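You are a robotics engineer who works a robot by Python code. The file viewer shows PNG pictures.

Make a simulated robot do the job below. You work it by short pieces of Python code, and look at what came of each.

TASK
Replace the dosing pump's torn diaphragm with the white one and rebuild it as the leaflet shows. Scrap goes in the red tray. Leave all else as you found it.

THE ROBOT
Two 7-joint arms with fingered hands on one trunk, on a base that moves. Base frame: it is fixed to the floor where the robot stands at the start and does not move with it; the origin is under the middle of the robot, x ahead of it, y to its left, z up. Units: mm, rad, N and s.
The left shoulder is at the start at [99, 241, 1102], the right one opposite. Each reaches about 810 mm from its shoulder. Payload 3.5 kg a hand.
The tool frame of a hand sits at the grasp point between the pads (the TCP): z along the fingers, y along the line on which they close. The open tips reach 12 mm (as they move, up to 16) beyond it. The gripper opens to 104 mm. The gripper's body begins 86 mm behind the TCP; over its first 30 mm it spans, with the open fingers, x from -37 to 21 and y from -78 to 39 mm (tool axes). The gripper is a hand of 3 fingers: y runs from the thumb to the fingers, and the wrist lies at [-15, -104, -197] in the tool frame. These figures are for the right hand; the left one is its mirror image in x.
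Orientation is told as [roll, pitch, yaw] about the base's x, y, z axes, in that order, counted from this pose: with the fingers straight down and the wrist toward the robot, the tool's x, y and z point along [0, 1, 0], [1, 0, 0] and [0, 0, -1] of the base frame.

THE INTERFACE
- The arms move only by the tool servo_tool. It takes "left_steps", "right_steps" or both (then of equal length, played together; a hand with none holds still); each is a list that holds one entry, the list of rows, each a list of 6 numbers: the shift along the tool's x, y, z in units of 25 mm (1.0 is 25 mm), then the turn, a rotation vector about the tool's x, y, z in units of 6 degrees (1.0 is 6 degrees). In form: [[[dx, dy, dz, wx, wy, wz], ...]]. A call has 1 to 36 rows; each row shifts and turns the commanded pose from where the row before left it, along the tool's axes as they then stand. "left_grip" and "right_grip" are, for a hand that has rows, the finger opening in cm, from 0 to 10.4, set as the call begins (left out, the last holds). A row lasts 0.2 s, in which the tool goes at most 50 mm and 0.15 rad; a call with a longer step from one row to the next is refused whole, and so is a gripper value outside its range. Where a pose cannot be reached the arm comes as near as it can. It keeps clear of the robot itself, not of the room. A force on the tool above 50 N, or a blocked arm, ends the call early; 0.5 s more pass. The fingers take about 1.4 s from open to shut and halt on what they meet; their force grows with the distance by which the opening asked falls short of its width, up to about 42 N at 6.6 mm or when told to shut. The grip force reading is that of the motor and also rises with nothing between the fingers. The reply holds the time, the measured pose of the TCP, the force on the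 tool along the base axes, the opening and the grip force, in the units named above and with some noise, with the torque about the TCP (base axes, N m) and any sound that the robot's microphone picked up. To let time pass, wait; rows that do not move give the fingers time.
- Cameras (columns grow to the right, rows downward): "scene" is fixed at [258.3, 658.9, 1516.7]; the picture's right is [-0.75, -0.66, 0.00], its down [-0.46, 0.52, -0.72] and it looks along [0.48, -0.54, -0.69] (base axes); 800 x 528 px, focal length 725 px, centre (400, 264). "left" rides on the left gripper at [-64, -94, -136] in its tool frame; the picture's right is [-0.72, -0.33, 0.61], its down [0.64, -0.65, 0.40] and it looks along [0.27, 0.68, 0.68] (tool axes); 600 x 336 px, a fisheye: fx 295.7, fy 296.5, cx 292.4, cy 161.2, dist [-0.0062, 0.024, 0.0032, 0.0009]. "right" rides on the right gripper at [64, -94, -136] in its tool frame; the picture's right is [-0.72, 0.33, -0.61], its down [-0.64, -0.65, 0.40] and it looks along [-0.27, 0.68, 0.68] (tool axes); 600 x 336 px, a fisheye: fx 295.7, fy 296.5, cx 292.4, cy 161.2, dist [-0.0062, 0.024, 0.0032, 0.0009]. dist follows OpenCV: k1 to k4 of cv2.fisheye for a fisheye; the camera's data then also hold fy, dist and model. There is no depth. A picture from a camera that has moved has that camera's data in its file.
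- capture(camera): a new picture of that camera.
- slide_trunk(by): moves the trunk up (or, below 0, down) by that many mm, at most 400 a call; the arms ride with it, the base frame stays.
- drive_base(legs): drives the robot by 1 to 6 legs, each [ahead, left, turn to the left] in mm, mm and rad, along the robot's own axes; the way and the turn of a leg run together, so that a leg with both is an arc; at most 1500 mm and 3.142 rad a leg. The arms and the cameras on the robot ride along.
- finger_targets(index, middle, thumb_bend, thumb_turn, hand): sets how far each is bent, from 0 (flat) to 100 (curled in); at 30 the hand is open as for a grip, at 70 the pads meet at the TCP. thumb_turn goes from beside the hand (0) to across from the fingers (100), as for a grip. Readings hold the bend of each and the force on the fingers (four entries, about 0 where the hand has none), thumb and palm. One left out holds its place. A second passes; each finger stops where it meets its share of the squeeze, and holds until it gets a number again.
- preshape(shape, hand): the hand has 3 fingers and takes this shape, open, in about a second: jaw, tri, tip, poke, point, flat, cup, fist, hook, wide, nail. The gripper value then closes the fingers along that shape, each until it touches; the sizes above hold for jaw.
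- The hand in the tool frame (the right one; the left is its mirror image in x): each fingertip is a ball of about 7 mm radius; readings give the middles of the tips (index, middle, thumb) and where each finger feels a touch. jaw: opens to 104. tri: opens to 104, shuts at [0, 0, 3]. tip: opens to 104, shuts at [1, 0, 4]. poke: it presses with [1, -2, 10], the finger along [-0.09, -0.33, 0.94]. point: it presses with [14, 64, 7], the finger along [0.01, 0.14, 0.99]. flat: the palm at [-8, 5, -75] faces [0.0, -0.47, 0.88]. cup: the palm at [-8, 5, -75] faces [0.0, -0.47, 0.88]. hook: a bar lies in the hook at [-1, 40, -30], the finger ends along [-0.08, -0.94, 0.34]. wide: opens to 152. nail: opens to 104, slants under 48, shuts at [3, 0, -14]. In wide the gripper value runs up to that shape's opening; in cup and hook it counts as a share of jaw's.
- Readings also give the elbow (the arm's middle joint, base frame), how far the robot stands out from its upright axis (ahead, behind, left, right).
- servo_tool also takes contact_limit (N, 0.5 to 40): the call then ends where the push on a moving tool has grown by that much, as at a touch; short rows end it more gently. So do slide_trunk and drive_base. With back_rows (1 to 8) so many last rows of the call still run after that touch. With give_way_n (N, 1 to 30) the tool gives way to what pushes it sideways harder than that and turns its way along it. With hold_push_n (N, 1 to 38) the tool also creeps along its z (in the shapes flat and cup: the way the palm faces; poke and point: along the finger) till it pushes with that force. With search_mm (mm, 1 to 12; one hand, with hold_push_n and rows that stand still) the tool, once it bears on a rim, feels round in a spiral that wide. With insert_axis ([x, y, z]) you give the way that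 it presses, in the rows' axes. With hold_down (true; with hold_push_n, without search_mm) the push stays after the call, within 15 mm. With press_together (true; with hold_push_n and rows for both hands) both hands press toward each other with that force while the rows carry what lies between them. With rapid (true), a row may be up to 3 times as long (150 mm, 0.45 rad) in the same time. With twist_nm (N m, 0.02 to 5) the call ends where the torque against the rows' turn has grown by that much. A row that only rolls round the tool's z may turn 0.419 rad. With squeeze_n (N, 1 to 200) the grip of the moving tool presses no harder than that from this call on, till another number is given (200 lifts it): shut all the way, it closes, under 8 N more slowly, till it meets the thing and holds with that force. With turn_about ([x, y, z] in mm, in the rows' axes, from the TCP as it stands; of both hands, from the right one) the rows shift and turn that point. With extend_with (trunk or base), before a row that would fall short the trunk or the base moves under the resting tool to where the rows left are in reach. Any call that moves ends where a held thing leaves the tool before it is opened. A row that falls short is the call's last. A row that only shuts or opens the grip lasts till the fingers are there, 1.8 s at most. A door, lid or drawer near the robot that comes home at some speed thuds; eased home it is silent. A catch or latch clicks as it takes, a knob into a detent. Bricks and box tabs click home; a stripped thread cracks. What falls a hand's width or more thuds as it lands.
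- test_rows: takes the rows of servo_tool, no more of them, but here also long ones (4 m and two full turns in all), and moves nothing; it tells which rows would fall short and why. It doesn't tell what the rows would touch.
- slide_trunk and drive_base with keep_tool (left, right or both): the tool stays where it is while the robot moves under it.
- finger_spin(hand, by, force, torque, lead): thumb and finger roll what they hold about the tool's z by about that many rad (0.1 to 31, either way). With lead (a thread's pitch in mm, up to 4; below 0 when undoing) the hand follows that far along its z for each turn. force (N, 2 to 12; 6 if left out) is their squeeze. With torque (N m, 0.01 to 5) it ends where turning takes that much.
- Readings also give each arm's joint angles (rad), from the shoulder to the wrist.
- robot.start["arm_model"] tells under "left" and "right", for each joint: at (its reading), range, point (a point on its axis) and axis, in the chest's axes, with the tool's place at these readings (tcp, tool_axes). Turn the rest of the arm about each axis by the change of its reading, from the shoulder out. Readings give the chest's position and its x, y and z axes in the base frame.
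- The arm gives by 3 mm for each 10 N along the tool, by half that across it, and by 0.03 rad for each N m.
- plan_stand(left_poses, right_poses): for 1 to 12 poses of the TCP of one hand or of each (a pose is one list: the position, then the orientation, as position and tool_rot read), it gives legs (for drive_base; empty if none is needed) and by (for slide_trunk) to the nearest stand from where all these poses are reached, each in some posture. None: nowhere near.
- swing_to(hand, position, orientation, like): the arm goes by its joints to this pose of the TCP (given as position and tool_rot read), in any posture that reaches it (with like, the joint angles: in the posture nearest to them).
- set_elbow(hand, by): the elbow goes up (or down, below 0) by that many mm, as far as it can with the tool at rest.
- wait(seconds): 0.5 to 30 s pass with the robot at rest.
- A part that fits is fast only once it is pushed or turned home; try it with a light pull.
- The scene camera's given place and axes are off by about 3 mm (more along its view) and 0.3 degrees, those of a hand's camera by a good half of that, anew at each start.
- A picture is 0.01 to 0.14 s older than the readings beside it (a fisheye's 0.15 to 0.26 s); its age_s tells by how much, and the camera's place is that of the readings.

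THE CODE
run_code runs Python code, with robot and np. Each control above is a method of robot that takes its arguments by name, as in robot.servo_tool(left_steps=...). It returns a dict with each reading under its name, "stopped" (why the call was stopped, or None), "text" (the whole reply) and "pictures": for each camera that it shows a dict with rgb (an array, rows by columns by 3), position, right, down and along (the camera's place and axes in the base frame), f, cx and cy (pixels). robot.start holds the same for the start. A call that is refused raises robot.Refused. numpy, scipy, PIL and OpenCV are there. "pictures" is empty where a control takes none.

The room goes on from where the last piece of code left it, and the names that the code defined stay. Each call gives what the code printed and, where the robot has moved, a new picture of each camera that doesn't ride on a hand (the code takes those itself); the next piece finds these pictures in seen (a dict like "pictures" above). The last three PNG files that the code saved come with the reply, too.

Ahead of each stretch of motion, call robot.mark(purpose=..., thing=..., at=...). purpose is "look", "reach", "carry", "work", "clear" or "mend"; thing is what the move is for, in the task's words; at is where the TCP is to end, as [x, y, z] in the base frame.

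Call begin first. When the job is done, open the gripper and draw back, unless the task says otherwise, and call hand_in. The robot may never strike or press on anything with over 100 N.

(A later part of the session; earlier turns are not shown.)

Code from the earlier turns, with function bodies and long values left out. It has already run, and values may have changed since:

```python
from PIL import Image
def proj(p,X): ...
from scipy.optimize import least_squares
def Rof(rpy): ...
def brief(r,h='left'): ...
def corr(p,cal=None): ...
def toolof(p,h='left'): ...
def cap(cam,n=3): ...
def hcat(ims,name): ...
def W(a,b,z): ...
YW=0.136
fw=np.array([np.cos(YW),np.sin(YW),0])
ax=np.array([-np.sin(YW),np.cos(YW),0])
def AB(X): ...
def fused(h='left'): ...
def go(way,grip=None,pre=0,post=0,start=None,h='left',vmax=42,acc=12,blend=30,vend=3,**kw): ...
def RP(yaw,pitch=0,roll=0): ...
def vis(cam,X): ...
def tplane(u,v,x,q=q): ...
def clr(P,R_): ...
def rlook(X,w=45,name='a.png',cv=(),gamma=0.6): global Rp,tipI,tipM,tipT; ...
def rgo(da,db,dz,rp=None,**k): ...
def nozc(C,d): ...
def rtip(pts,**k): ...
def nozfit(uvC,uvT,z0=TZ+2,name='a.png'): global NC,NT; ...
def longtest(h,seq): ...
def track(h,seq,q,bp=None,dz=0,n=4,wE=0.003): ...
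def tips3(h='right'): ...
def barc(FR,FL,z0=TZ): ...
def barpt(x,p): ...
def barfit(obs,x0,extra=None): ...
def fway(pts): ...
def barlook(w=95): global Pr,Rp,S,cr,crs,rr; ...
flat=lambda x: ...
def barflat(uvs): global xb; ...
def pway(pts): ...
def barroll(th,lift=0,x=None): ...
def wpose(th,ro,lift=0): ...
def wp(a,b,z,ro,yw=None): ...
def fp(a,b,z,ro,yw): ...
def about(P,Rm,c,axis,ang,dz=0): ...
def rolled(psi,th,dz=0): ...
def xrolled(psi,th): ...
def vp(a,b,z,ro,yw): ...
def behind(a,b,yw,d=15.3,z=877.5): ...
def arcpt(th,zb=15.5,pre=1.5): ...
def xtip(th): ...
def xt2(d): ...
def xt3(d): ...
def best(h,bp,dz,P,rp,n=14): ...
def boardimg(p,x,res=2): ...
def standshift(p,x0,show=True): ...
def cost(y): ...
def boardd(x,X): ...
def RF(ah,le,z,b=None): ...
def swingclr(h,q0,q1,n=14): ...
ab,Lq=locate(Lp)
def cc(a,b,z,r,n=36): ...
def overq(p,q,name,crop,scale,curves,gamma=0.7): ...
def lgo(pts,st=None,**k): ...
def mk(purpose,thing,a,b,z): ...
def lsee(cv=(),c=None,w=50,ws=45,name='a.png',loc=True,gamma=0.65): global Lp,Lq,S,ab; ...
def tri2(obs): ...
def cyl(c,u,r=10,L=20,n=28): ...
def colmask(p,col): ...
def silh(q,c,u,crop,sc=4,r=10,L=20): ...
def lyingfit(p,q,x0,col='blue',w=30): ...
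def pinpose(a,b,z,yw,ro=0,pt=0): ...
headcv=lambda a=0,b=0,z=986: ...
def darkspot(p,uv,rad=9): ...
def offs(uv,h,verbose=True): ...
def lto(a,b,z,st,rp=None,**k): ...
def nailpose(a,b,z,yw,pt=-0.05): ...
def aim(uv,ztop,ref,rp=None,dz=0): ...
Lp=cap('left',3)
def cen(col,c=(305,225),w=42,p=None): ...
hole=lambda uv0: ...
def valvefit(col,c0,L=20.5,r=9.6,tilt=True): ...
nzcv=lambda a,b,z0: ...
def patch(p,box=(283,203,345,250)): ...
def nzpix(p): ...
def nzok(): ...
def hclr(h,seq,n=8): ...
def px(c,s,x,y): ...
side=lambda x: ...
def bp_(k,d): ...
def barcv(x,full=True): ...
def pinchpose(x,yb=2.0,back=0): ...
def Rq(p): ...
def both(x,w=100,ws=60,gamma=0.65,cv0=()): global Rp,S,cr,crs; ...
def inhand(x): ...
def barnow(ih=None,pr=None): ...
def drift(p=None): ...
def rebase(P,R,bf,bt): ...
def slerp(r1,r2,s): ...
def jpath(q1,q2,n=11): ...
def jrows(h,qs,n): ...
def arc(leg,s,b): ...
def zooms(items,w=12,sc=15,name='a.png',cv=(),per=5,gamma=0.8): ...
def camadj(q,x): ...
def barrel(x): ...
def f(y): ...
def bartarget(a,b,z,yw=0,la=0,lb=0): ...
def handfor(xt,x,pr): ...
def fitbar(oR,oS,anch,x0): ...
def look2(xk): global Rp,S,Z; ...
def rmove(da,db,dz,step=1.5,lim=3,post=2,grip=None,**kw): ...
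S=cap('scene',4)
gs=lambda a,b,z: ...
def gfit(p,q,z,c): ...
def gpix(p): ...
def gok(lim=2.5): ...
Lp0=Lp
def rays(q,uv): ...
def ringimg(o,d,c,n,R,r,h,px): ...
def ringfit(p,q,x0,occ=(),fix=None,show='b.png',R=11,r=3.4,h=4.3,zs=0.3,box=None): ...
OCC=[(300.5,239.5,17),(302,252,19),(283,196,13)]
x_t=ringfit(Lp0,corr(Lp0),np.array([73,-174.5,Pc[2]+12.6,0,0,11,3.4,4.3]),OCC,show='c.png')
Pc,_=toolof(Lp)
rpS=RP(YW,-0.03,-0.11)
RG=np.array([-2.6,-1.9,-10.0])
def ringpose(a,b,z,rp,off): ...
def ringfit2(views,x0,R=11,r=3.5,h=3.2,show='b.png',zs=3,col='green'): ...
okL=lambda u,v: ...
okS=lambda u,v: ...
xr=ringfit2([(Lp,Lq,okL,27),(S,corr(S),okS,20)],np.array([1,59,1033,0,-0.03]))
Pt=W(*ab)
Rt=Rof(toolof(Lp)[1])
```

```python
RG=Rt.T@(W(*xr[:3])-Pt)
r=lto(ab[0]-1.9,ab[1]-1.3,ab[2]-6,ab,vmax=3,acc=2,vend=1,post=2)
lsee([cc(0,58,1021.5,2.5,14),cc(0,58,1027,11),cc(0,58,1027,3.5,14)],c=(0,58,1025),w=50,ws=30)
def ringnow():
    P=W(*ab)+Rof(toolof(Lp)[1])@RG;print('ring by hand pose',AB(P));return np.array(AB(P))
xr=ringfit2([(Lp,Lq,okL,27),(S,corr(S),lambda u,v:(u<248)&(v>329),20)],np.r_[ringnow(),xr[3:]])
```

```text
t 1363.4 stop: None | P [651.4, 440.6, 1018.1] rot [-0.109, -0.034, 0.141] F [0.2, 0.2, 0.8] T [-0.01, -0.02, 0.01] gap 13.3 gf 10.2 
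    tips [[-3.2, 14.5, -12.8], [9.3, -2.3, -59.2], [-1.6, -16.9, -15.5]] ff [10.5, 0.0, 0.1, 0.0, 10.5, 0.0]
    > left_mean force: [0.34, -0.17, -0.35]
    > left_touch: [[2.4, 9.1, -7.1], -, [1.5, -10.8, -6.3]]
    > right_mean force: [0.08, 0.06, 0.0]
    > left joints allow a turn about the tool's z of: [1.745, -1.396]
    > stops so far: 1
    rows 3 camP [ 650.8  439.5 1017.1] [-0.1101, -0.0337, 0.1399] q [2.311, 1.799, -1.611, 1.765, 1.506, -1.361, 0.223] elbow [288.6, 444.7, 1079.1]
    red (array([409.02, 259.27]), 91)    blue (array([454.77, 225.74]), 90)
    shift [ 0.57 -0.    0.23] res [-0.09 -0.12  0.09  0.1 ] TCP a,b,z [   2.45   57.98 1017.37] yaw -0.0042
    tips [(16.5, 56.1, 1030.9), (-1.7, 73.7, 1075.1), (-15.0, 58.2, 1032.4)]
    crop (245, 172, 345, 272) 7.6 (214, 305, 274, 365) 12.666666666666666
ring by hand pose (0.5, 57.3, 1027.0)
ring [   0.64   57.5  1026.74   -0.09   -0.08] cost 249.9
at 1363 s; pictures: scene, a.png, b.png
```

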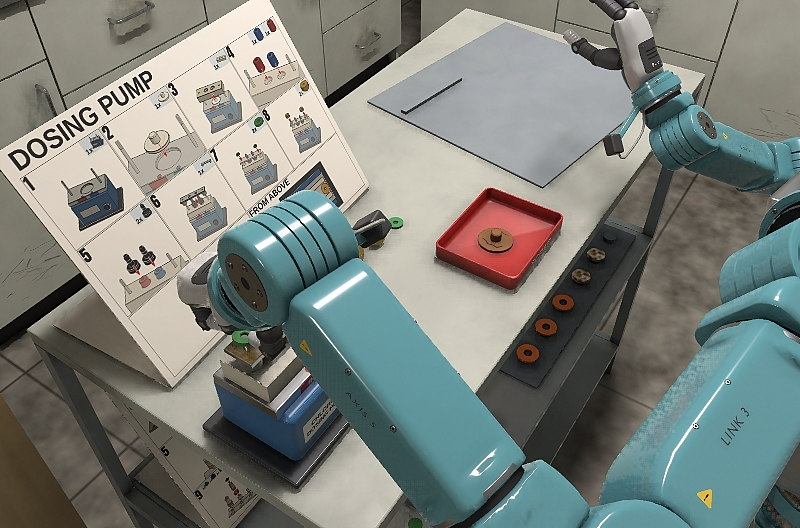

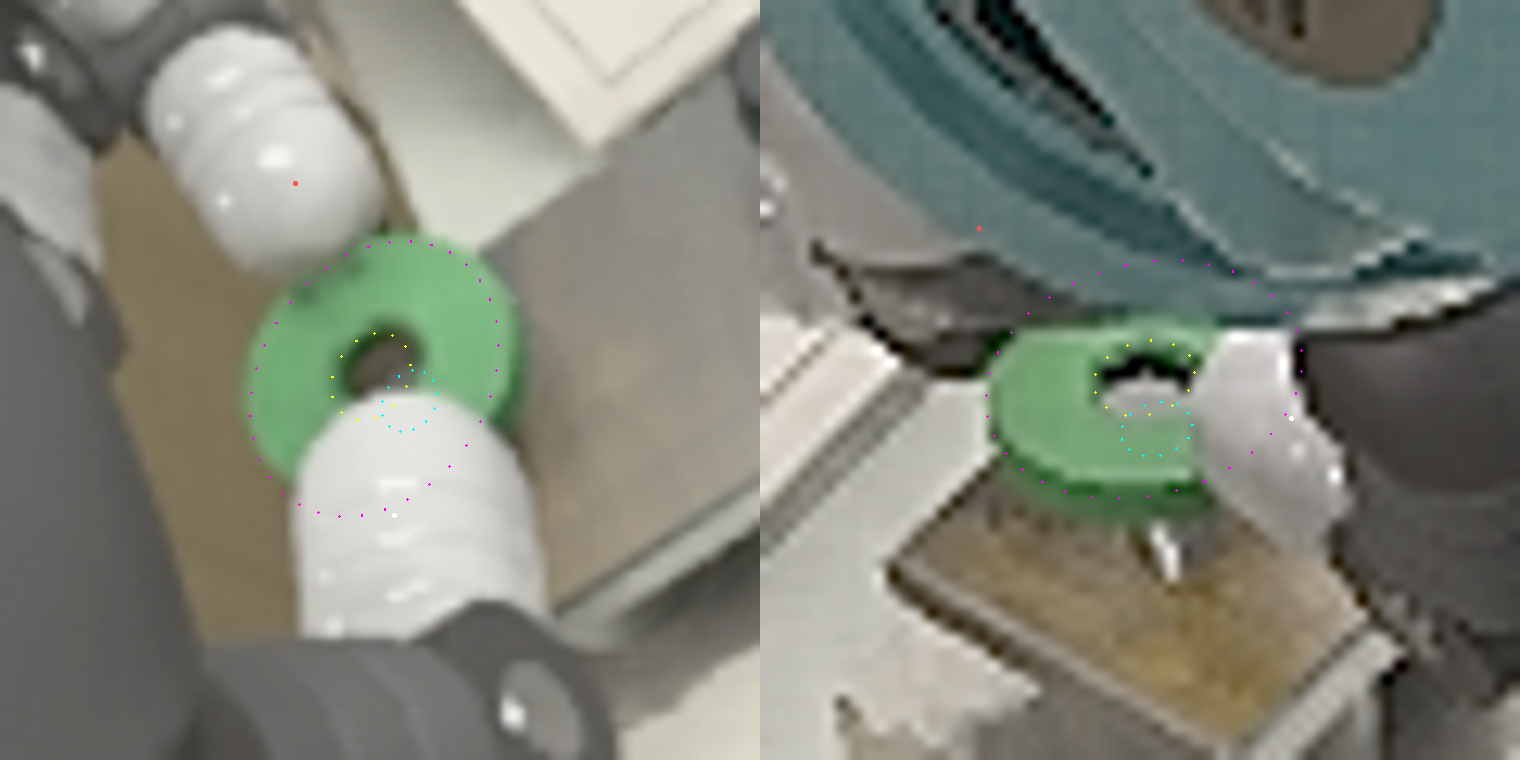

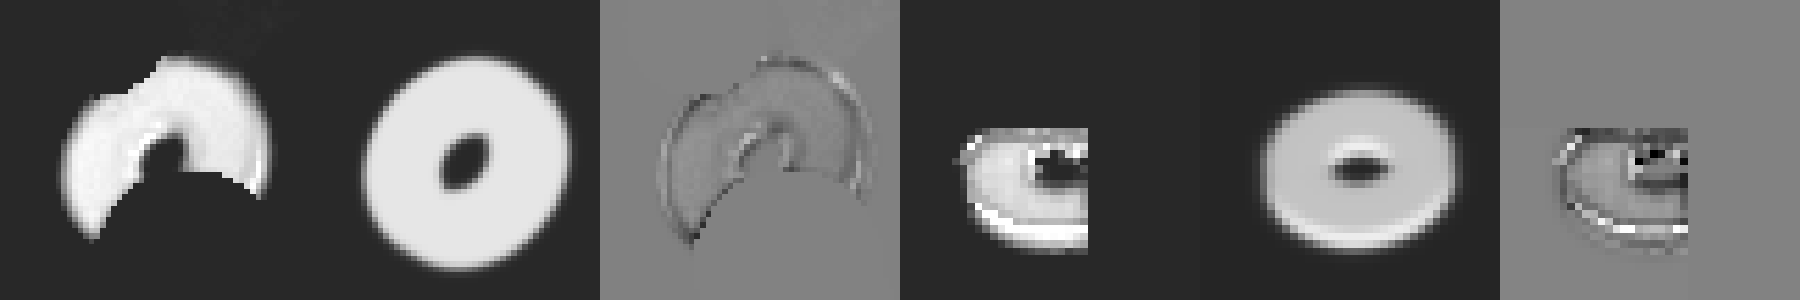

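```python
def lmove(segs,step=1.0,lim=1.7,post=0,grip=None,**kw):
    P,rp=fused('left');rows=[]
    for da,db,dz in segs:
        d=da*fw+db*ax+np.array([0,0,dz]);n=max(1,int(np.ceil(np.linalg.norm(d)/step)));v=Rof(rp).T@d/n/25;rows+=[[float(v[0]),float(v[1]),float(v[2]),0,0,0]]*n
    a={'left_steps':[rows+[[0]*6]*post]}
    if grip is not None:a['left_grip']=grip
    if lim: a['contact_limit']=lim
    return brief(robot.servo_tool(**a,**kw))
r=lmove([(-0.8,0.2,-1.2),(0,0,-14)],step=1.2)
lsee([cc(0,58,1021.5,2.5,14),cc(0,58,1012.4,11),cc(0,58,1012.4,3.5,14)],c=(0,58,1018),w=50,ws=30);ringnow()
```

```text
t 1366.0 stop: stopped in row 10 (left hand): the force on the tool changed by as much as was asked; the commanded pose now lies on the row's line, as far along as the tool got | P [651.2, 440.0, 1008.4] rot [-0.109, -0.034, 0.141] F [0.2, -0.1, 0.9] T [0.02, 0.02, 0.0] gap 13.4 gf 10.0 
    tips [[-3.2, 14.5, -12.8], [9.3, -2.3, -59.2], [-0.4, -16.2, -15.6]] ff [10.6, 0.0, 0.1, 0.1, 11.1, 0.1]
    > left_touch: [[1.6, 9.2, -6.6], -, [2.2, -11.1, -7.0]]
    > left joints allow a turn about the tool's z of: [1.745, -1.396]
    > stops so far: 1
    > stopped in row 10 (left hand): the force on the tool changed by as much as was asked; the commanded pose now lies on the row's line, as far along as the tool got
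    red (array([405.17, 255.27]), 98)    blue (array([452.82, 220.26]), 95)
    shift [-0.61  0.16  0.16] res [-0.1  -0.08  0.1   0.08] TCP a,b,z [   1.73   57.71 1007.63] yaw -0.0042
    tips [(15.8, 55.8, 1021.2), (-2.5, 73.3, 1065.4), (-15.0, 59.1, 1022.6)]
    crop (241, 169, 341, 269) 7.6 (215, 310, 275, 370) 12.666666666666666
ring by hand pose (-0.2, 57.1, 1017.3)
at 1366 s; pictures: scene, a.png
```

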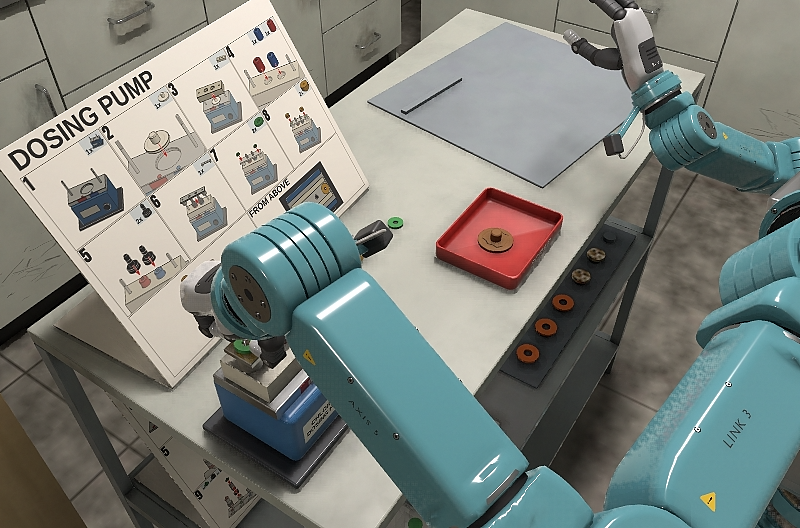

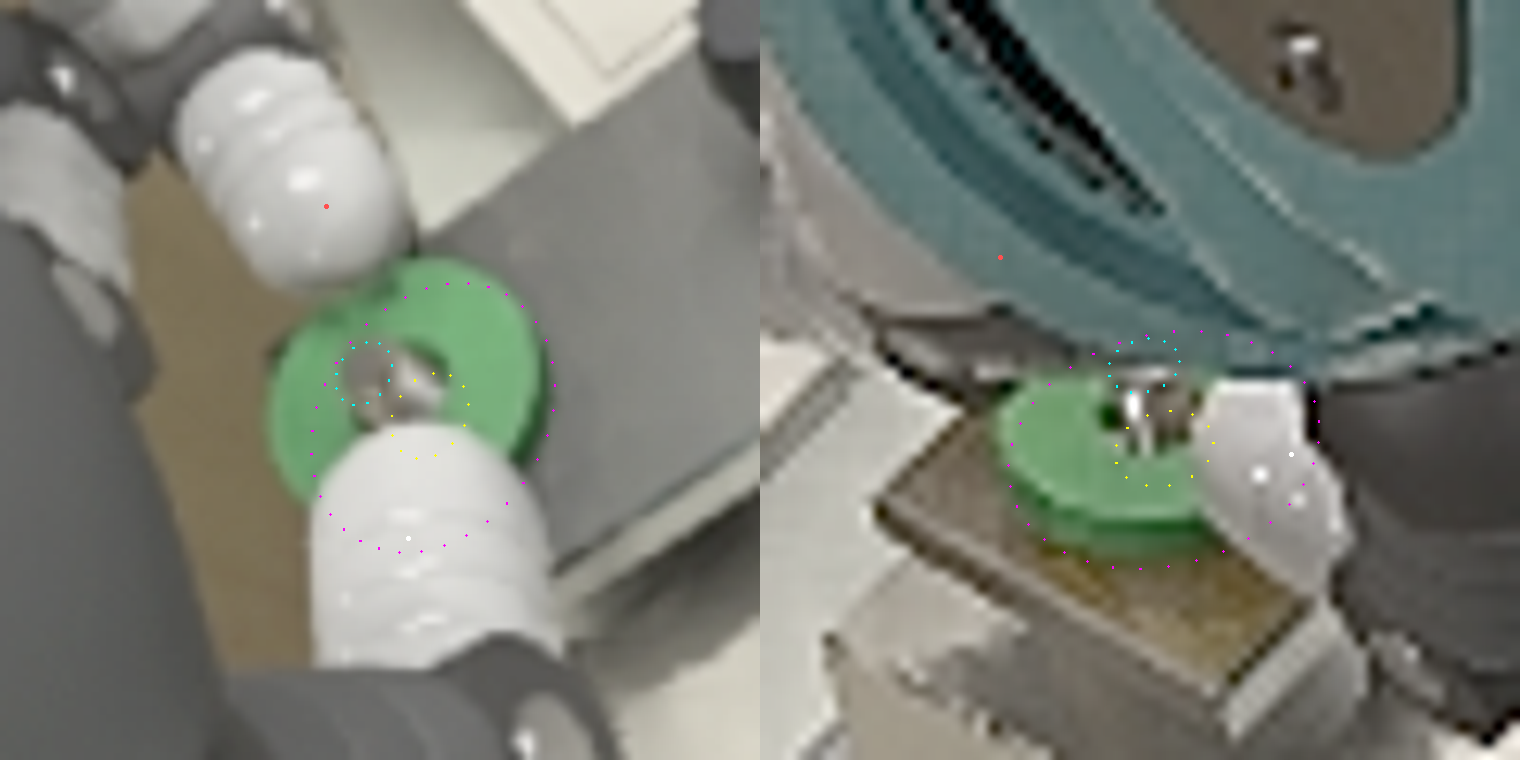

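```python
r=lmove([(0,0.6,-4.5)],step=1.2,lim=3.5)
mk('clear','green spacer',2,58,1040)
r=brief(robot.servo_tool(left_steps=[[[0]*6]*3],left_grip=3.0))
lsee([cc(0,58,1021.5,2.5,14),cc(0,58,1012.4,11),cc(0,58,1012.4,3.5,14)],c=(0,58,1018),w=50,ws=30)
```

```text
t 1367.0 stop: None | P [650.7, 441.3, 1005.1] rot [-0.109, -0.034, 0.139] F [-0.9, -2.0, 2.2] T [0.01, -0.01, 0.0] gap 13.5 gf 10.1 
    tips [[-3.2, 14.5, -12.8], [9.3, -2.3, -59.2], [-0.4, -16.2, -15.6]] ff [11.0, 0.1, 0.0, 0.1, 12.2, 0.0]
    > left_touch: [[1.2, 9.2, -7.5], -, [1.4, -11.4, -7.4]]
    > left joints allow a turn about the tool's z of: [1.745, -1.396]
    > stops so far: 1
t 1368.6 stop: None | P [649.8, 441.6, 1002.8] rot [-0.109, -0.034, 0.141] F [0.3, 0.6, -0.7] T [-0.03, -0.01, 0.0] gap 29.6 gf 0.0 
    tips [[-2.5, 21.9, -13.1], [9.4, -3.8, -48.0], [-1.0, -23.0, -15.0]] ff [0.1, 0.0, 0.0, 0.0, 0.1, 0.1]
    > left_mean force: [-0.06, -0.61, 0.49]
    > right_mean force: [0.06, -0.01, 0.08]
    > left joints allow a turn about the tool's z of: [1.745, -1.396]
    > stops so far: 1
    red (array([405.68, 252.24]), 103)    blue (array([454.06, 216.62]), 101)
    shift [ 0.77 -0.04  0.34] res [-0.04 -0.05  0.04  0.04] TCP a,b,z [   1.43   59.29 1004.  ] yaw -0.0049
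    tips [(22.8, 58.1, 1018.1), (-3.9, 73.9, 1050.5), (-22.1, 60.0, 1018.2)]
    crop (240, 165, 340, 265) 7.6 (215, 310, 275, 370) 12.666666666666666
at 1369 s; pictures: scene, a.png
```

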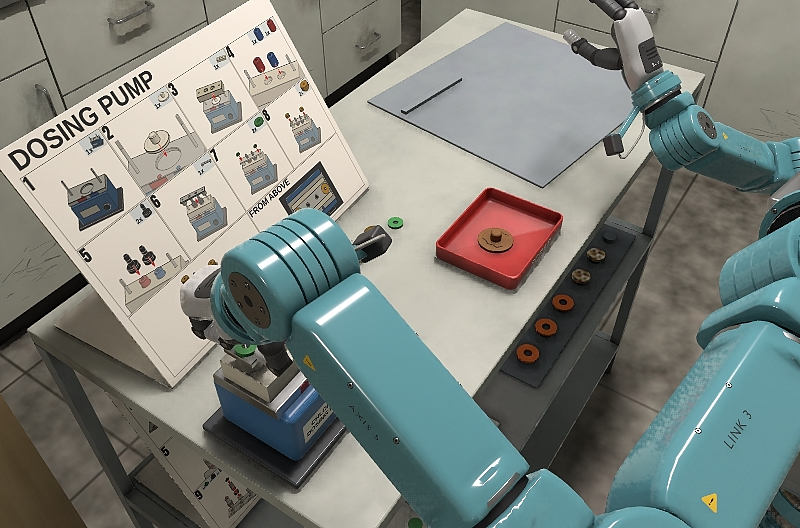

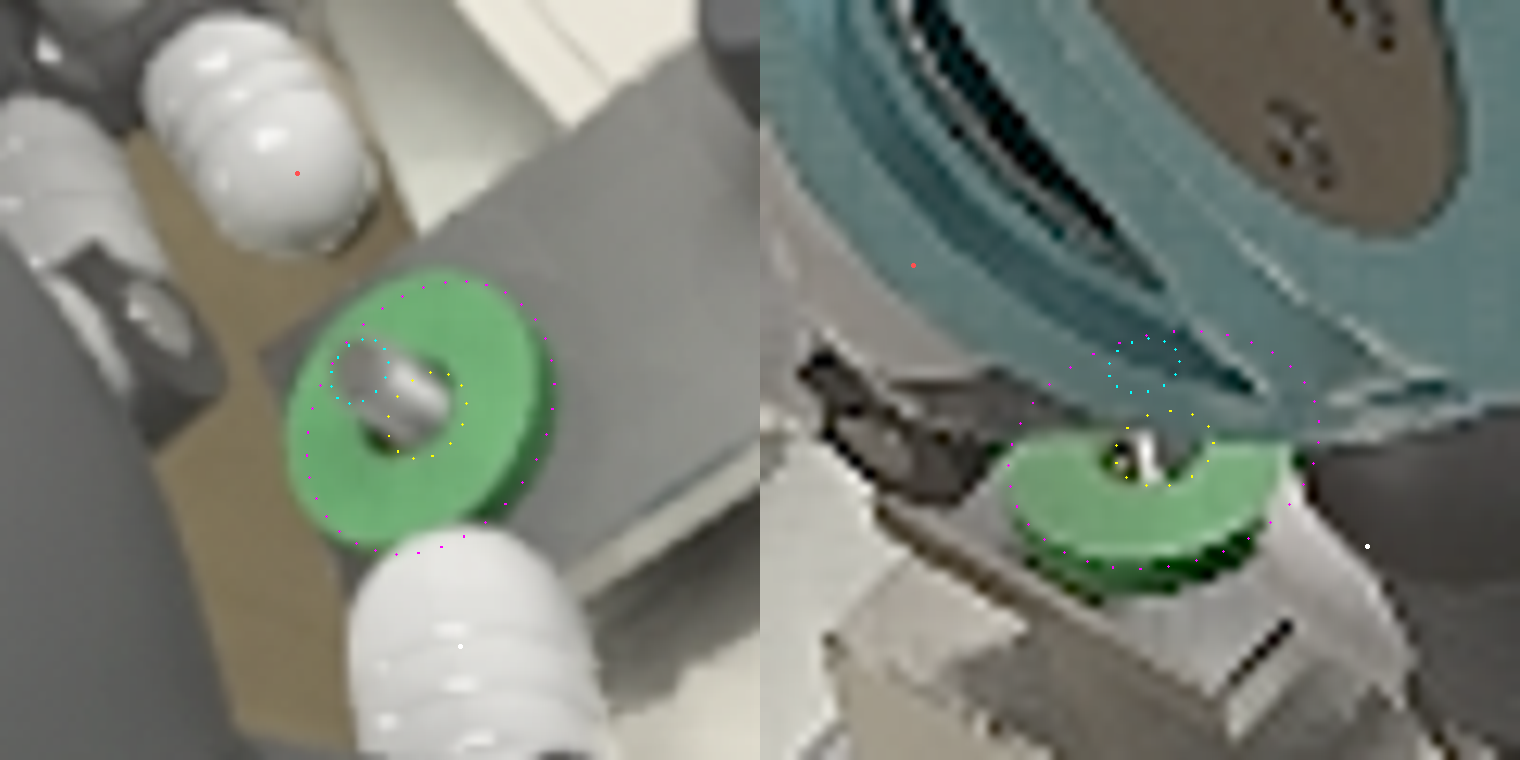

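```python
c=gfit(S,corr(S),863,(82,-297))[0];print(c)
r=lto(1.4,59.3,1030,ab,vmax=10,acc=5,vend=8);assert r['stopped'] is None
mk('reach','second green spacer',c[0]+1,c[1]+2,853)
rp=RP(YW,-0.05)
way=[(W(2,55,1046),RP(YW,-0.04,-0.08)),(W(8,-130,1046),rp),(W(55,-270,965),rp),nailpose(c[0],c[1],925,0),nailpose(c[0],c[1],893,0)]
print(hclr('left',way+[nailpose(c[0],c[1],868,0)]))
r=go(way,grip=3.2,vmax=38,acc=9,post=2,blend=[12,30,30,15])
lsee(gs(*c[:2],864),c=(*c[:2],875),w=60,ws=30,loc=False)
cL=gfit(Lp,Lq,862.3,c)[0];print(cL)
```

```text
[  81.18 -301.55   11.08]
t 1369.6 stop: None | P [651.3, 442.9, 1029.6] rot [-0.109, -0.034, 0.141] F [-0.1, 0.8, 0.2] T [0.01, -0.01, 0.02] gap 29.6 gf 0.1 
    tips [[-2.5, 21.9, -13.1], [9.4, -3.8, -48.0], [-1.0, -23.0, -15.0]] ff [0.0, 0.0, 0.0, 0.0, 0.0, 0.0]
    > left joints allow a turn about the tool's z of: [1.571, -1.222]
    > stops so far: 1
    rows 3 camP [ 651.3  440.6 1029.6] [-0.1103, -0.0355, 0.1401] q [2.3, 1.782, -1.566, 1.745, 1.515, -1.395, 0.222] elbow [291.4, 446.0, 1085.1]
[160, 93, 44, 28, 21]
t 1373.5 stop: None | P [783.0, 99.2, 878.9] rot [-0.003, -0.049, 0.147] F [0.5, -0.2, -0.5] T [-0.04, 0.0, 0.0] gap 31.2 gf 0.0 
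    tips [[-2.0, 22.4, -12.2], [9.4, -3.8, -48.0], [-1.0, -24.5, -13.9]] ff [0.1, 0.1, 0.1, 0.0, 0.0, 0.0]
    > left_mean force: [-0.01, 0.03, 0.32]
    > right_mean force: [-0.05, 0.13, 0.01]
    > left joints allow a turn about the tool's z of: [2.793, -2.269]
    > stops so far: 1
    rows 17 camP [782.7  97.4 878.9] [-0.0031, -0.0495, 0.1464] q [1.883, 0.873, -1.789, 1.93, 0.873, -1.267, 1.457] elbow [529.7, 337.8, 1114.8]
cam TCP [  83.3 -299.4  878.9] fused (83.2, -299.2, 878.7)
    tips [(105.1, -301.3, 892.2), (77.1, -289.9, 926.6), (58.1, -300.4, 891.6)]
    crop (248, 165, 368, 285) 6.333333333333333 (364, 185, 424, 245) 12.666666666666666
[  80.64 -302.58   11.1 ]
at 1374 s; pictures: scene, a.png
```

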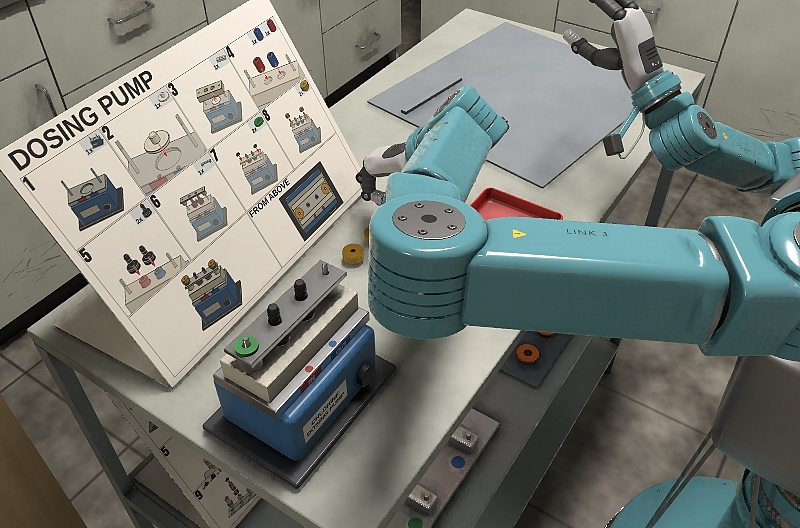

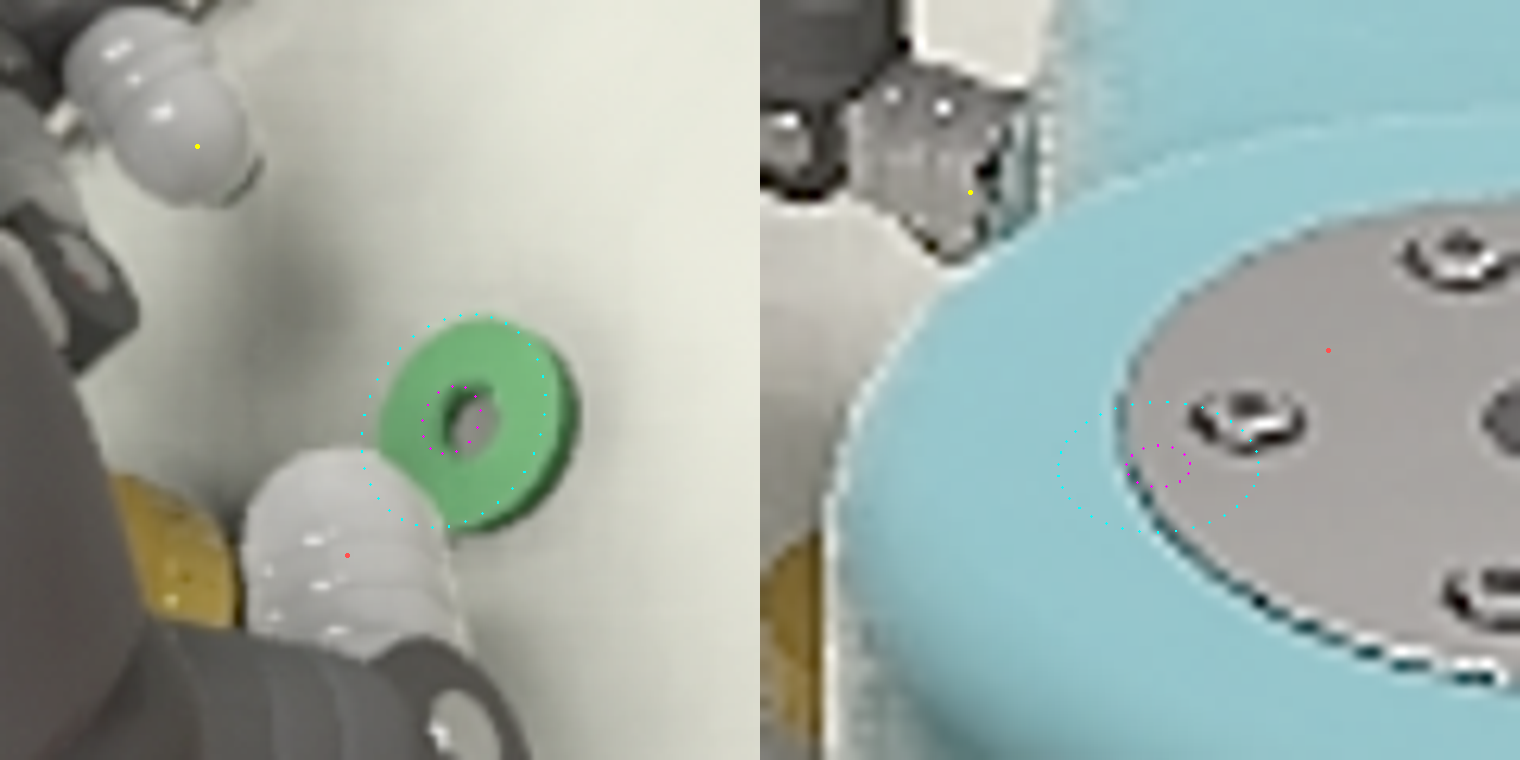

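```python
c=cL[:2]+[-0.8,-0.5]
tg=nailpose(c[0],c[1],872,0);st=(toolof(Lp)[0],fused()[1])
r=go([(tg[0]+[0,0,8],tg[1]),tg],start=st,vmax=8,acc=4,vend=2,blend=5,post=2)
lsee(gs(*c,864),c=(*c,868),w=50,ws=30,loc=False)
print(gfit(Lp,Lq,862.3,c)[0])
```

```text
t 1375.0 stop: None | P [781.1, 96.8, 856.1] rot [-0.002, -0.051, 0.146] F [1.2, -0.2, 0.3] T [-0.03, 0.0, 0.01] gap 31.2 gf 0.0 
    tips [[-2.0, 22.4, -12.2], [9.4, -3.8, -48.0], [-1.0, -24.5, -13.9]] ff [0.0, 0.0, 0.0, 0.1, 0.0, 0.0]
    > left_mean force: [0.26, -0.06, -0.25]
    > right_mean force: [-0.36, -0.03, 0.44]
    > left joints allow a turn about the tool's z of: [2.967, -2.269]
    > stops so far: 1
    rows 5 camP [781.5  97.  857.6] [-0.0034, -0.0495, 0.1465] q [1.834, 0.866, -1.799, 1.927, 0.817, -1.248, 1.492] elbow [527.3, 330.8, 1107.7]
cam TCP [  82.  -299.7  857.6] fused (81.5, -300.4, 856.6)
    tips [(103.8, -301.6, 870.9), (75.8, -290.2, 905.3), (56.8, -300.7, 870.3)]
    crop (245, 167, 345, 267) 7.6 (366, 188, 426, 248) 12.666666666666666
[  82.55 -301.21   11.26]
at 1375 s; pictures: scene, a.png
```

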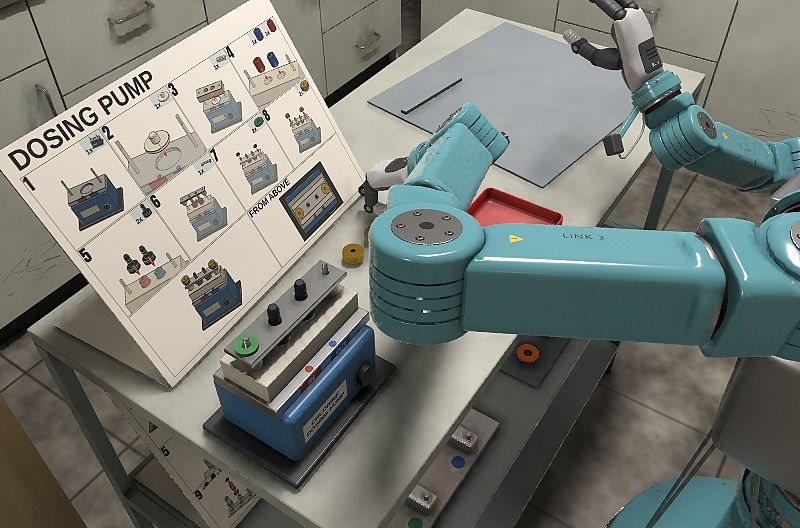

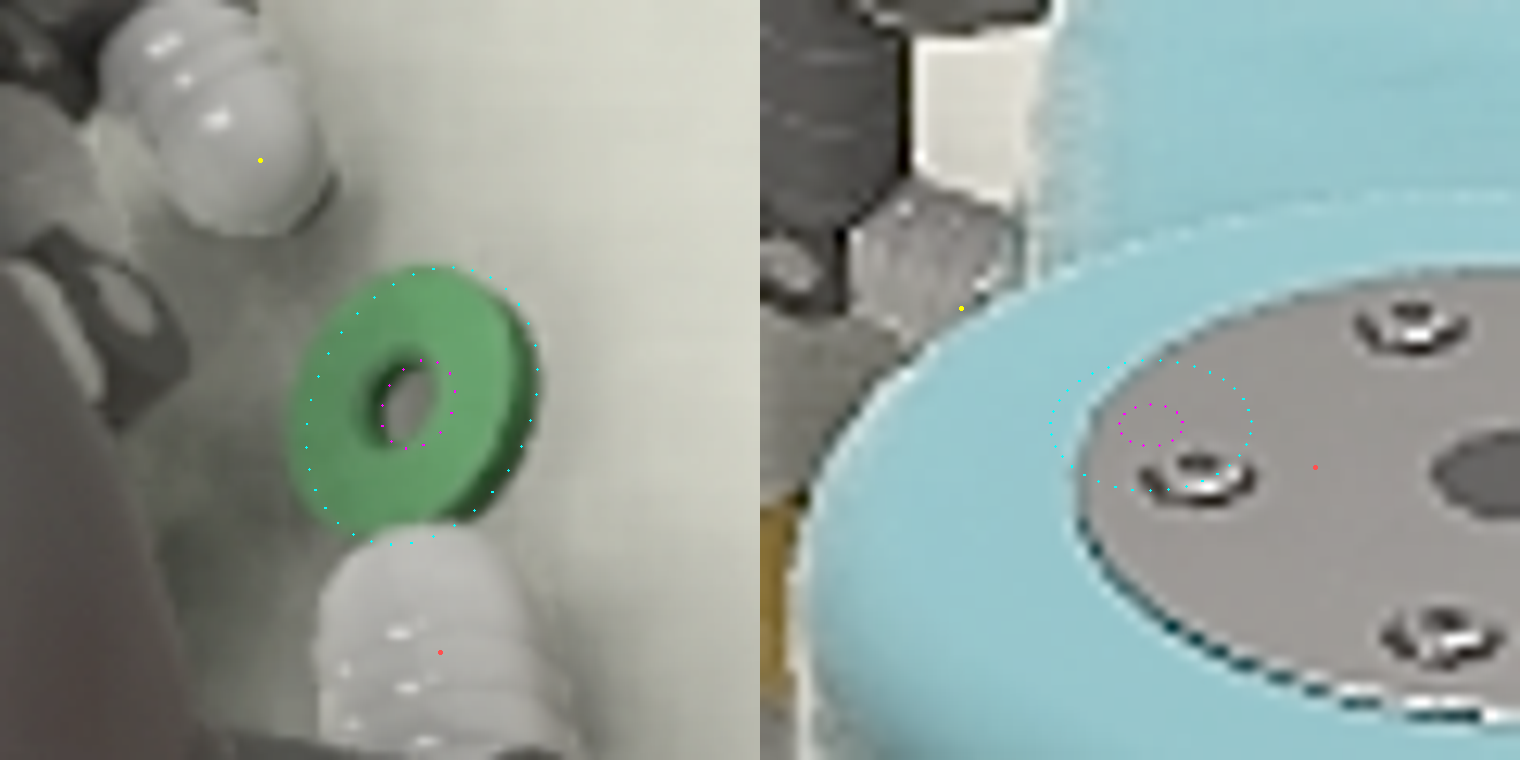

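```python
r=brief(robot.servo_tool(left_steps=[[[0]*6]*4],hold_push_n=3));print(AB(fused()[0]))
assert AB(fused()[0])[2]<856
r=brief(robot.servo_tool(left_steps=[[[0]*6]],left_grip=0,squeeze_n=10,hold_push_n=3))
assert r['left_finger_gap']>11
Lp0=cap('left',3);g0=gpix(Lp0)
mk('carry','second green spacer',2,-56,1004)
s0=AB(fused()[0])
r=lto(s0[0],s0[1],s0[2]+16,s0,vmax=6,acc=3,vend=3,post=2)
gok();lsee(w=50,ws=30,loc=False)
Pc,rc=toolof(Lp);xr=ringfit2([(Lp,Lq,okL,27)],np.r_[AB(Pc+Rof(rc)@RG),0,0],zs=0.2);print(Rof(rc).T@(W(*xr[:3])-Pc))
```

```text
t 1376.3 stop: None | P [780.6, 98.0, 855.0] rot [-0.003, -0.049, 0.145] F [-0.8, 0.7, 2.1] T [0.0, 0.06, 0.0] gap 31.3 gf 0.1 
    tips [[-2.0, 22.4, -12.2], [9.4, -3.8, -48.0], [-1.0, -24.5, -13.9]] ff [0.0, 0.0, 0.0, 0.0, 2.0, 0.0]
    > left_mean force: [0.09, 0.04, 0.65]
    > left_touch: [-, -, [1.2, -25.8, -7.4]]
    > right_mean force: [-0.01, 0.06, 0.15]
    > left joints allow a turn about the tool's z of: [2.967, -2.269]
    > stops so far: 1
(80.9, -300.4, 853.8)
t 1378.1 stop: None | P [781.1, 98.5, 855.1] rot [-0.002, -0.049, 0.147] F [-0.3, 0.6, 2.8] T [-0.01, 0.04, 0.01] gap 14.1 gf 9.9 
    tips [[-2.4, 14.1, -13.0], [8.7, -3.7, -53.7], [-3.3, -16.5, -15.3]] ff [11.0, 0.0, 0.0, 0.0, 11.9, 0.1]
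    > left_touch: [[-1.3, 9.1, -9.2], -, [0.0, -11.6, -6.6]]
    > left joints allow a turn about the tool's z of: [2.967, -2.269]
    > stops so far: 1
t 1379.4 stop: None | P [782.5, 98.5, 868.5] rot [-0.003, -0.049, 0.147] F [0.2, 0.0, -0.1] T [0.02, 0.02, -0.02] gap 13.6 gf 10.3 
    tips [[-2.4, 14.1, -13.0], [8.7, -3.1, -59.0], [-2.8, -17.2, -14.4]] ff [9.2, 0.0, 0.2, 0.1, 9.2, 0.1]
    > left_mean force: [0.12, -0.34, -0.08]
    > left_touch: [[0.2, 9.6, -7.7], -, [0.1, -10.9, -6.6]]
    > right_mean force: [0.03, -0.11, 0.22]
    > left joints allow a turn about the tool's z of: [2.967, -2.269]
    > stops so far: 1
    rows 4 camP [781.2  97.6 867.9] [-0.0013, -0.0489, 0.1455] q [1.848, 0.873, -1.782, 1.93, 0.841, -1.264, 1.47] elbow [527.6, 337.8, 1106.2]
   gf 10.3 green [296.7 214.4 591.7] ref [295.1 214.7 570.8]
cam TCP [  81.9 -299.   867.9] fused (82.2, -299.3, 867.9)
    tips [(95.4, -301.4, 881.6), (75.9, -290.2, 926.7), (64.0, -301.8, 881.4)]
    crop (250, 173, 350, 273) 7.6 (363, 190, 423, 250) 12.666666666666666
ring [  80.16 -301.43  877.31   -0.05   -0.09] cost 110.2
[-2.47 -1.24 -9.51]
at 1379 s; pictures: scene, a.png, b.png
```

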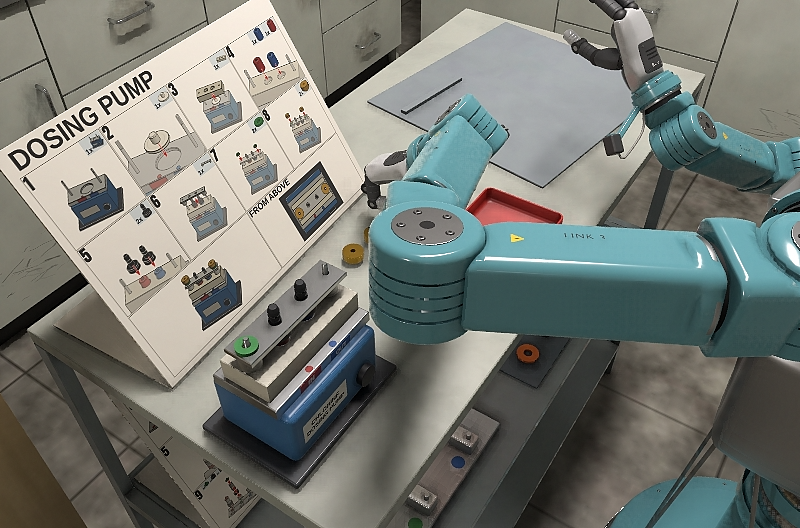

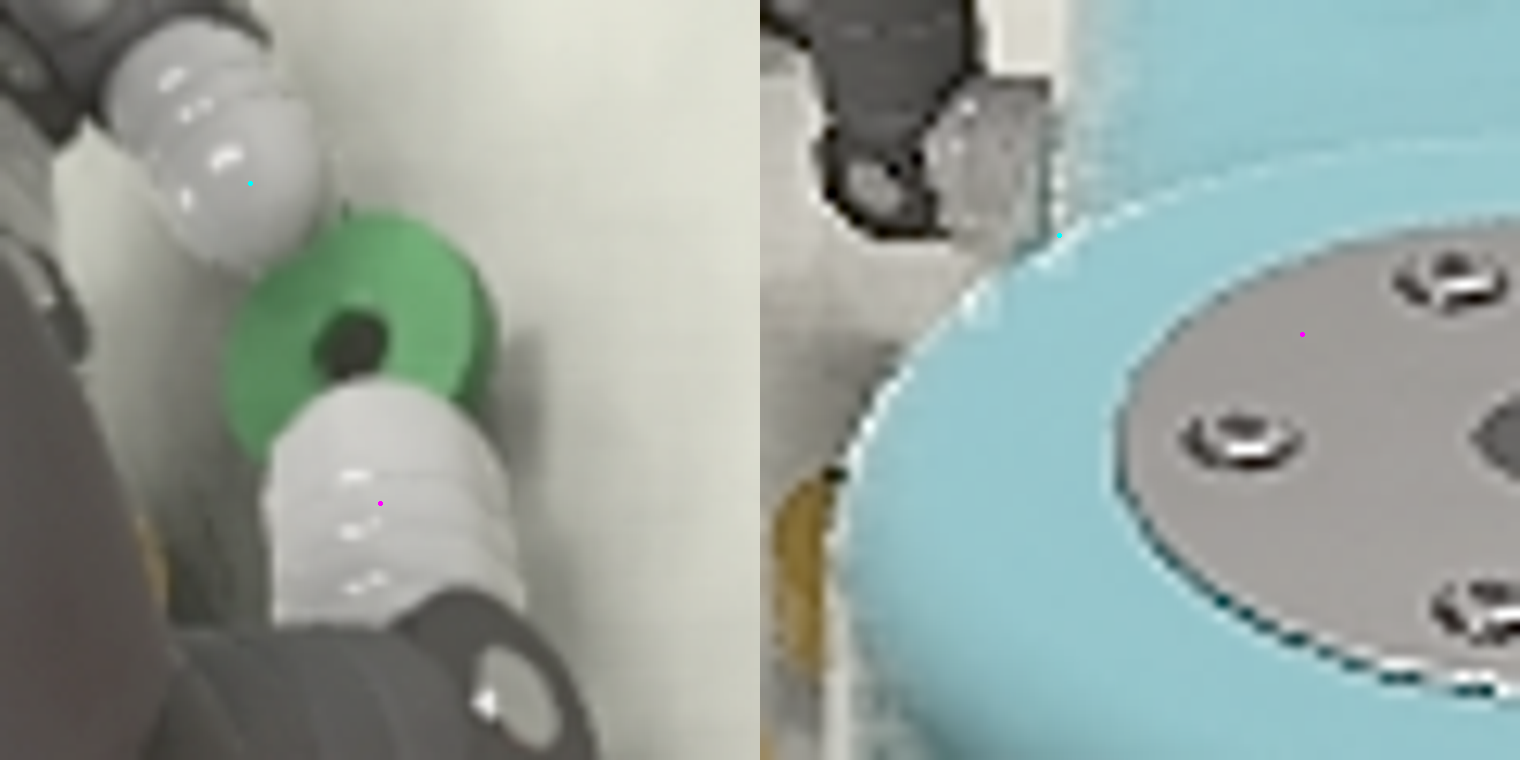

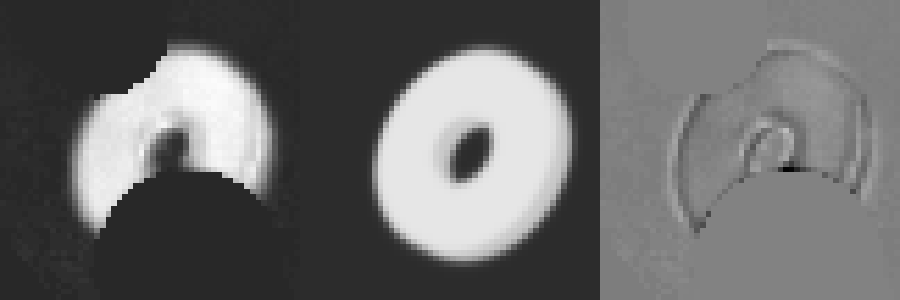

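```python
g0=gpix(Lp);RG=Rof(rc).T@(W(*xr[:3])-Pc);rpS=RP(YW,-0.02,-0.05)
r=go([(W(72,-298,905),RP(YW,-0.048)),(W(32,-220,950),RP(YW,-0.04,-0.02)),(W(14,-160,1020),RP(YW,-0.03,-0.04)),(W(6,-110,1034),rpS),ringpose(0,-60,1043,rpS,RG),ringpose(0,-58,1032,rpS,RG)],vmax=15,acc=4,vend=2,blend=[20,30,25,20,8],post=2)
gok(3);lsee([cc(0,-58,1021.5,2.5,14),cc(0,-58,1032,11),cc(0,-58,1032,3.5,14)],c=(0,-58,1025),w=50,ws=30);ringnow()
```

```text
t 1385.3 stop: None | P [666.9, 326.4, 1024.3] rot [-0.045, -0.022, 0.145] F [-0.6, -0.7, 0.7] T [-0.01, -0.03, -0.01] gap 13.5 gf 9.6 
    tips [[-2.4, 14.1, -13.0], [9.1, -1.7, -58.9], [-2.3, -15.8, -15.4]] ff [10.6, 0.0, 0.1, 0.1, 10.6, 0.1]
    > left_mean force: [-0.02, -0.09, -0.1]
    > left_touch: [[1.9, 10.3, -6.4], -, [1.7, -10.9, -6.7]]
    > right_mean force: [0.15, -0.4, -0.06]
    > left joints allow a turn about the tool's z of: [2.618, -2.443]
    > stops so far: 1
    rows 27 camP [ 665.9  324.7 1023.5] [-0.0477, -0.022, 0.1434] q [2.155, 1.656, -1.487, 2.079, 1.386, -1.419, 0.665] elbow [323.5, 445.0, 1105.3]
   gf 9.6 green [296.2 215.2 597.4] ref [296.6 214.4 591.4]
    red (array([287.76, 330.53]), 56)    blue (array([325.42, 310.02]), 54)
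    shift [ 0.35  0.89 -0.25] res [-0.   -0.26 -0.    0.24] TCP a,b,z [   0.87  -56.83 1023.25] yaw -0.0007
    tips [(14.7, -58.6, 1036.7), (-2.1, -44.9, 1081.6), (-15.3, -58.4, 1038.4)]
    crop (251, 172, 351, 272) 7.6 (293, 230, 353, 290) 12.666666666666666
ring by hand pose (-0.6, -58.8, 1032.8)
at 1385 s; pictures: scene, a.png
```

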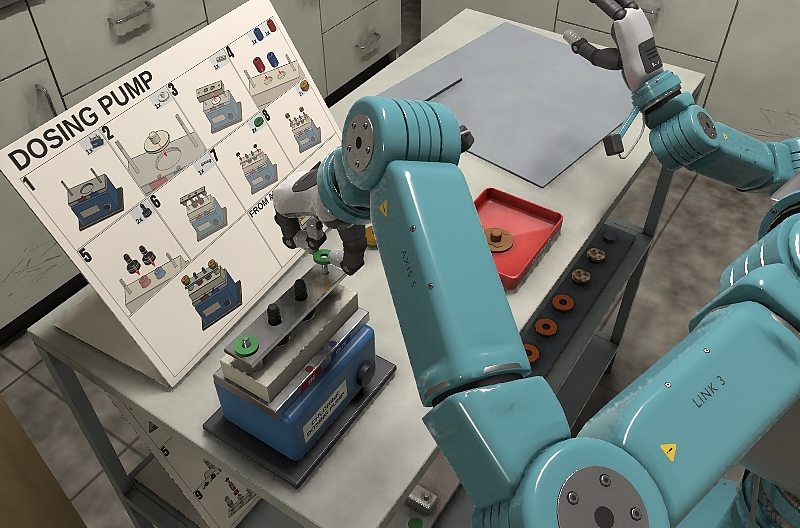

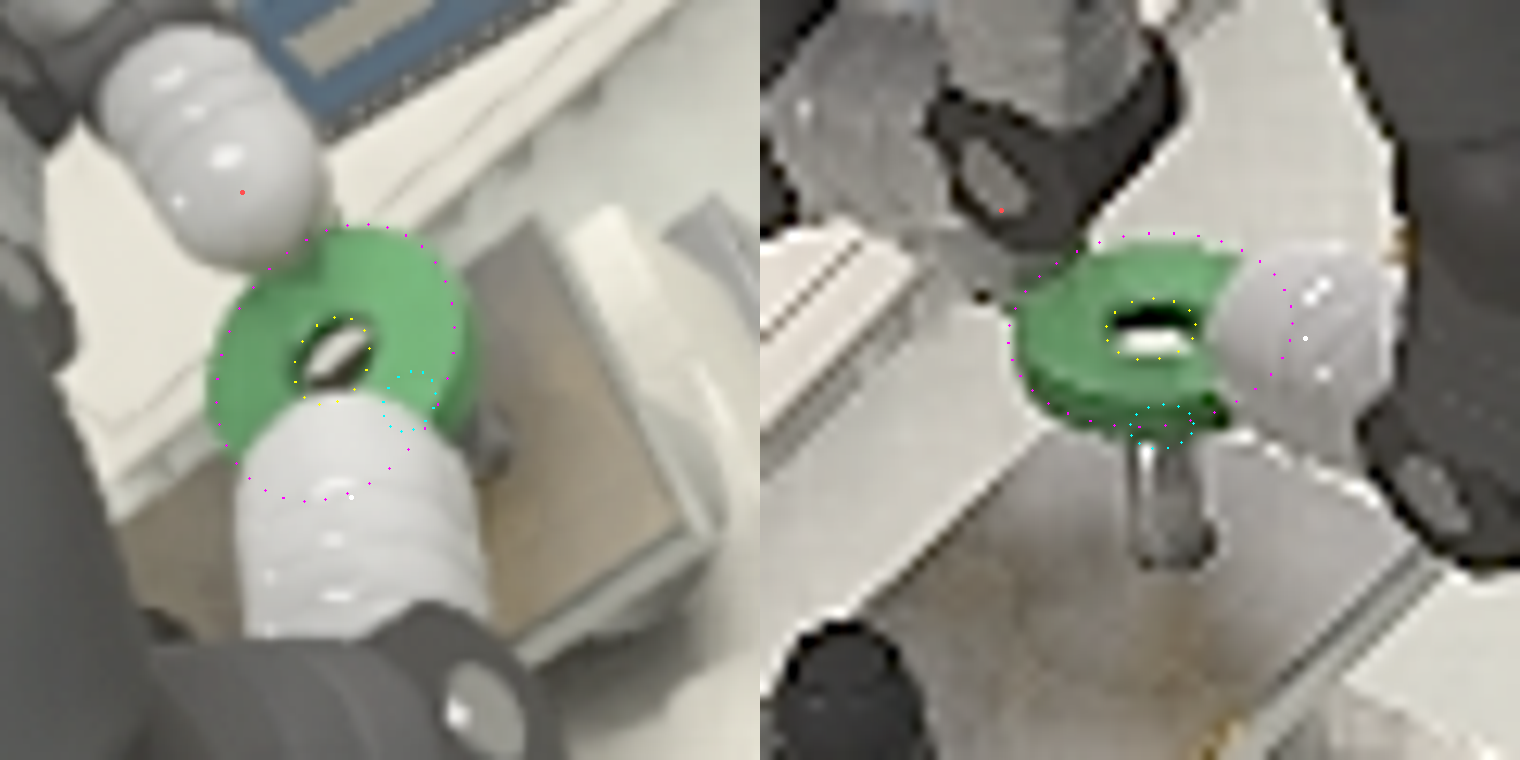

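```python
xr=ringfit2([(Lp,Lq,okL,27),(S,corr(S),lambda u,v:(u<327)&(np.hypot(u-313,v-245)>8),20)],np.r_[ringnow(),0,-0.03])
Pt=W(*ab);Rt=Rof(toolof(Lp)[1]);RG=Rt.T@(W(*xr[:3])-Pt);print(RG)
```

```text
ring by hand pose (-0.6, -58.8, 1032.8)
ring [  -0.3   -58.4  1032.26    0.     -0.16] cost 323.9
[-1.99 -0.97 -8.94]
at 1385 s; pictures: b.png
```

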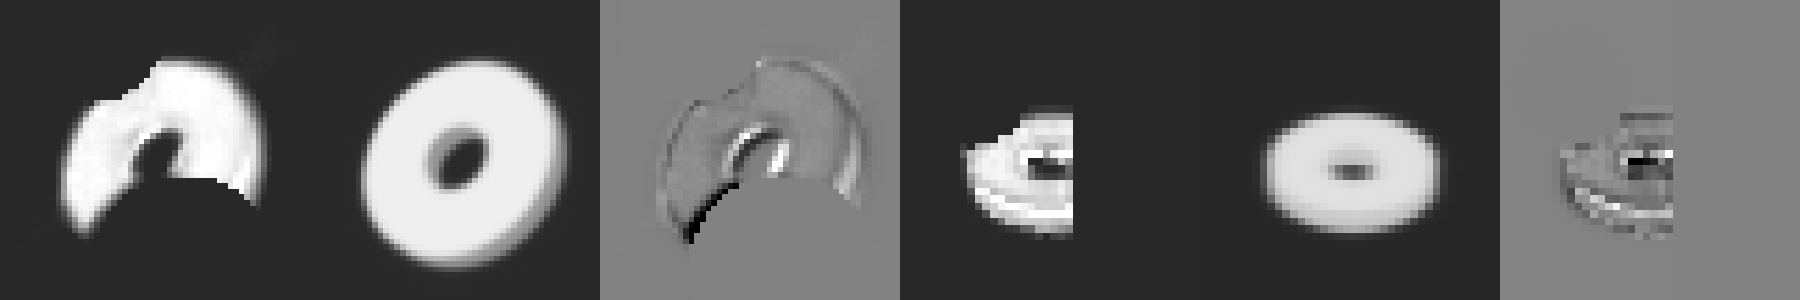

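```python
r=lmove([(0.3,0,-6),(0,0,-12)],step=1.4,lim=2.5)
lsee([cc(0,-58,1021.5,2.5,14),cc(0,-58,1013.2,11),cc(0,-58,1013.2,3.5,14)],c=(0,-58,1018),w=50,ws=30);ringnow()
```

```text
t 1388.6 stop: None | P [666.2, 325.8, 1006.5] rot [-0.046, -0.024, 0.145] F [-1.3, 1.3, 0.0] T [-0.03, 0.02, 0.03] gap 13.5 gf 9.5 
    tips [[-2.4, 14.1, -13.0], [9.1, -1.7, -58.9], [-2.3, -15.8, -15.4]] ff [10.2, 0.0, 0.1, 0.0, 11.0, 0.1]
    > left_touch: [[2.0, 10.3, -7.3], -, [1.9, -11.0, -6.9]]
    > left joints allow a turn about the tool's z of: [2.793, -2.443]
    > stops so far: 1
    red (array([274.28, 331.33]), 55)    blue None
    shift [0.95 0.87 0.89] res [-0.03 -0.02] TCP a,b,z [   1.82  -57.73 1006.94] yaw 0.0
    tips [(15.6, -59.5, 1020.3), (-1.1, -45.8, 1065.3), (-14.3, -59.3, 1022.1)]
    crop (241, 169, 341, 269) 7.6 (294, 235, 354, 295) 12.666666666666666
ring by hand pose (0.7, -59.3, 1016.0)
at 1389 s; pictures: scene, a.png
```

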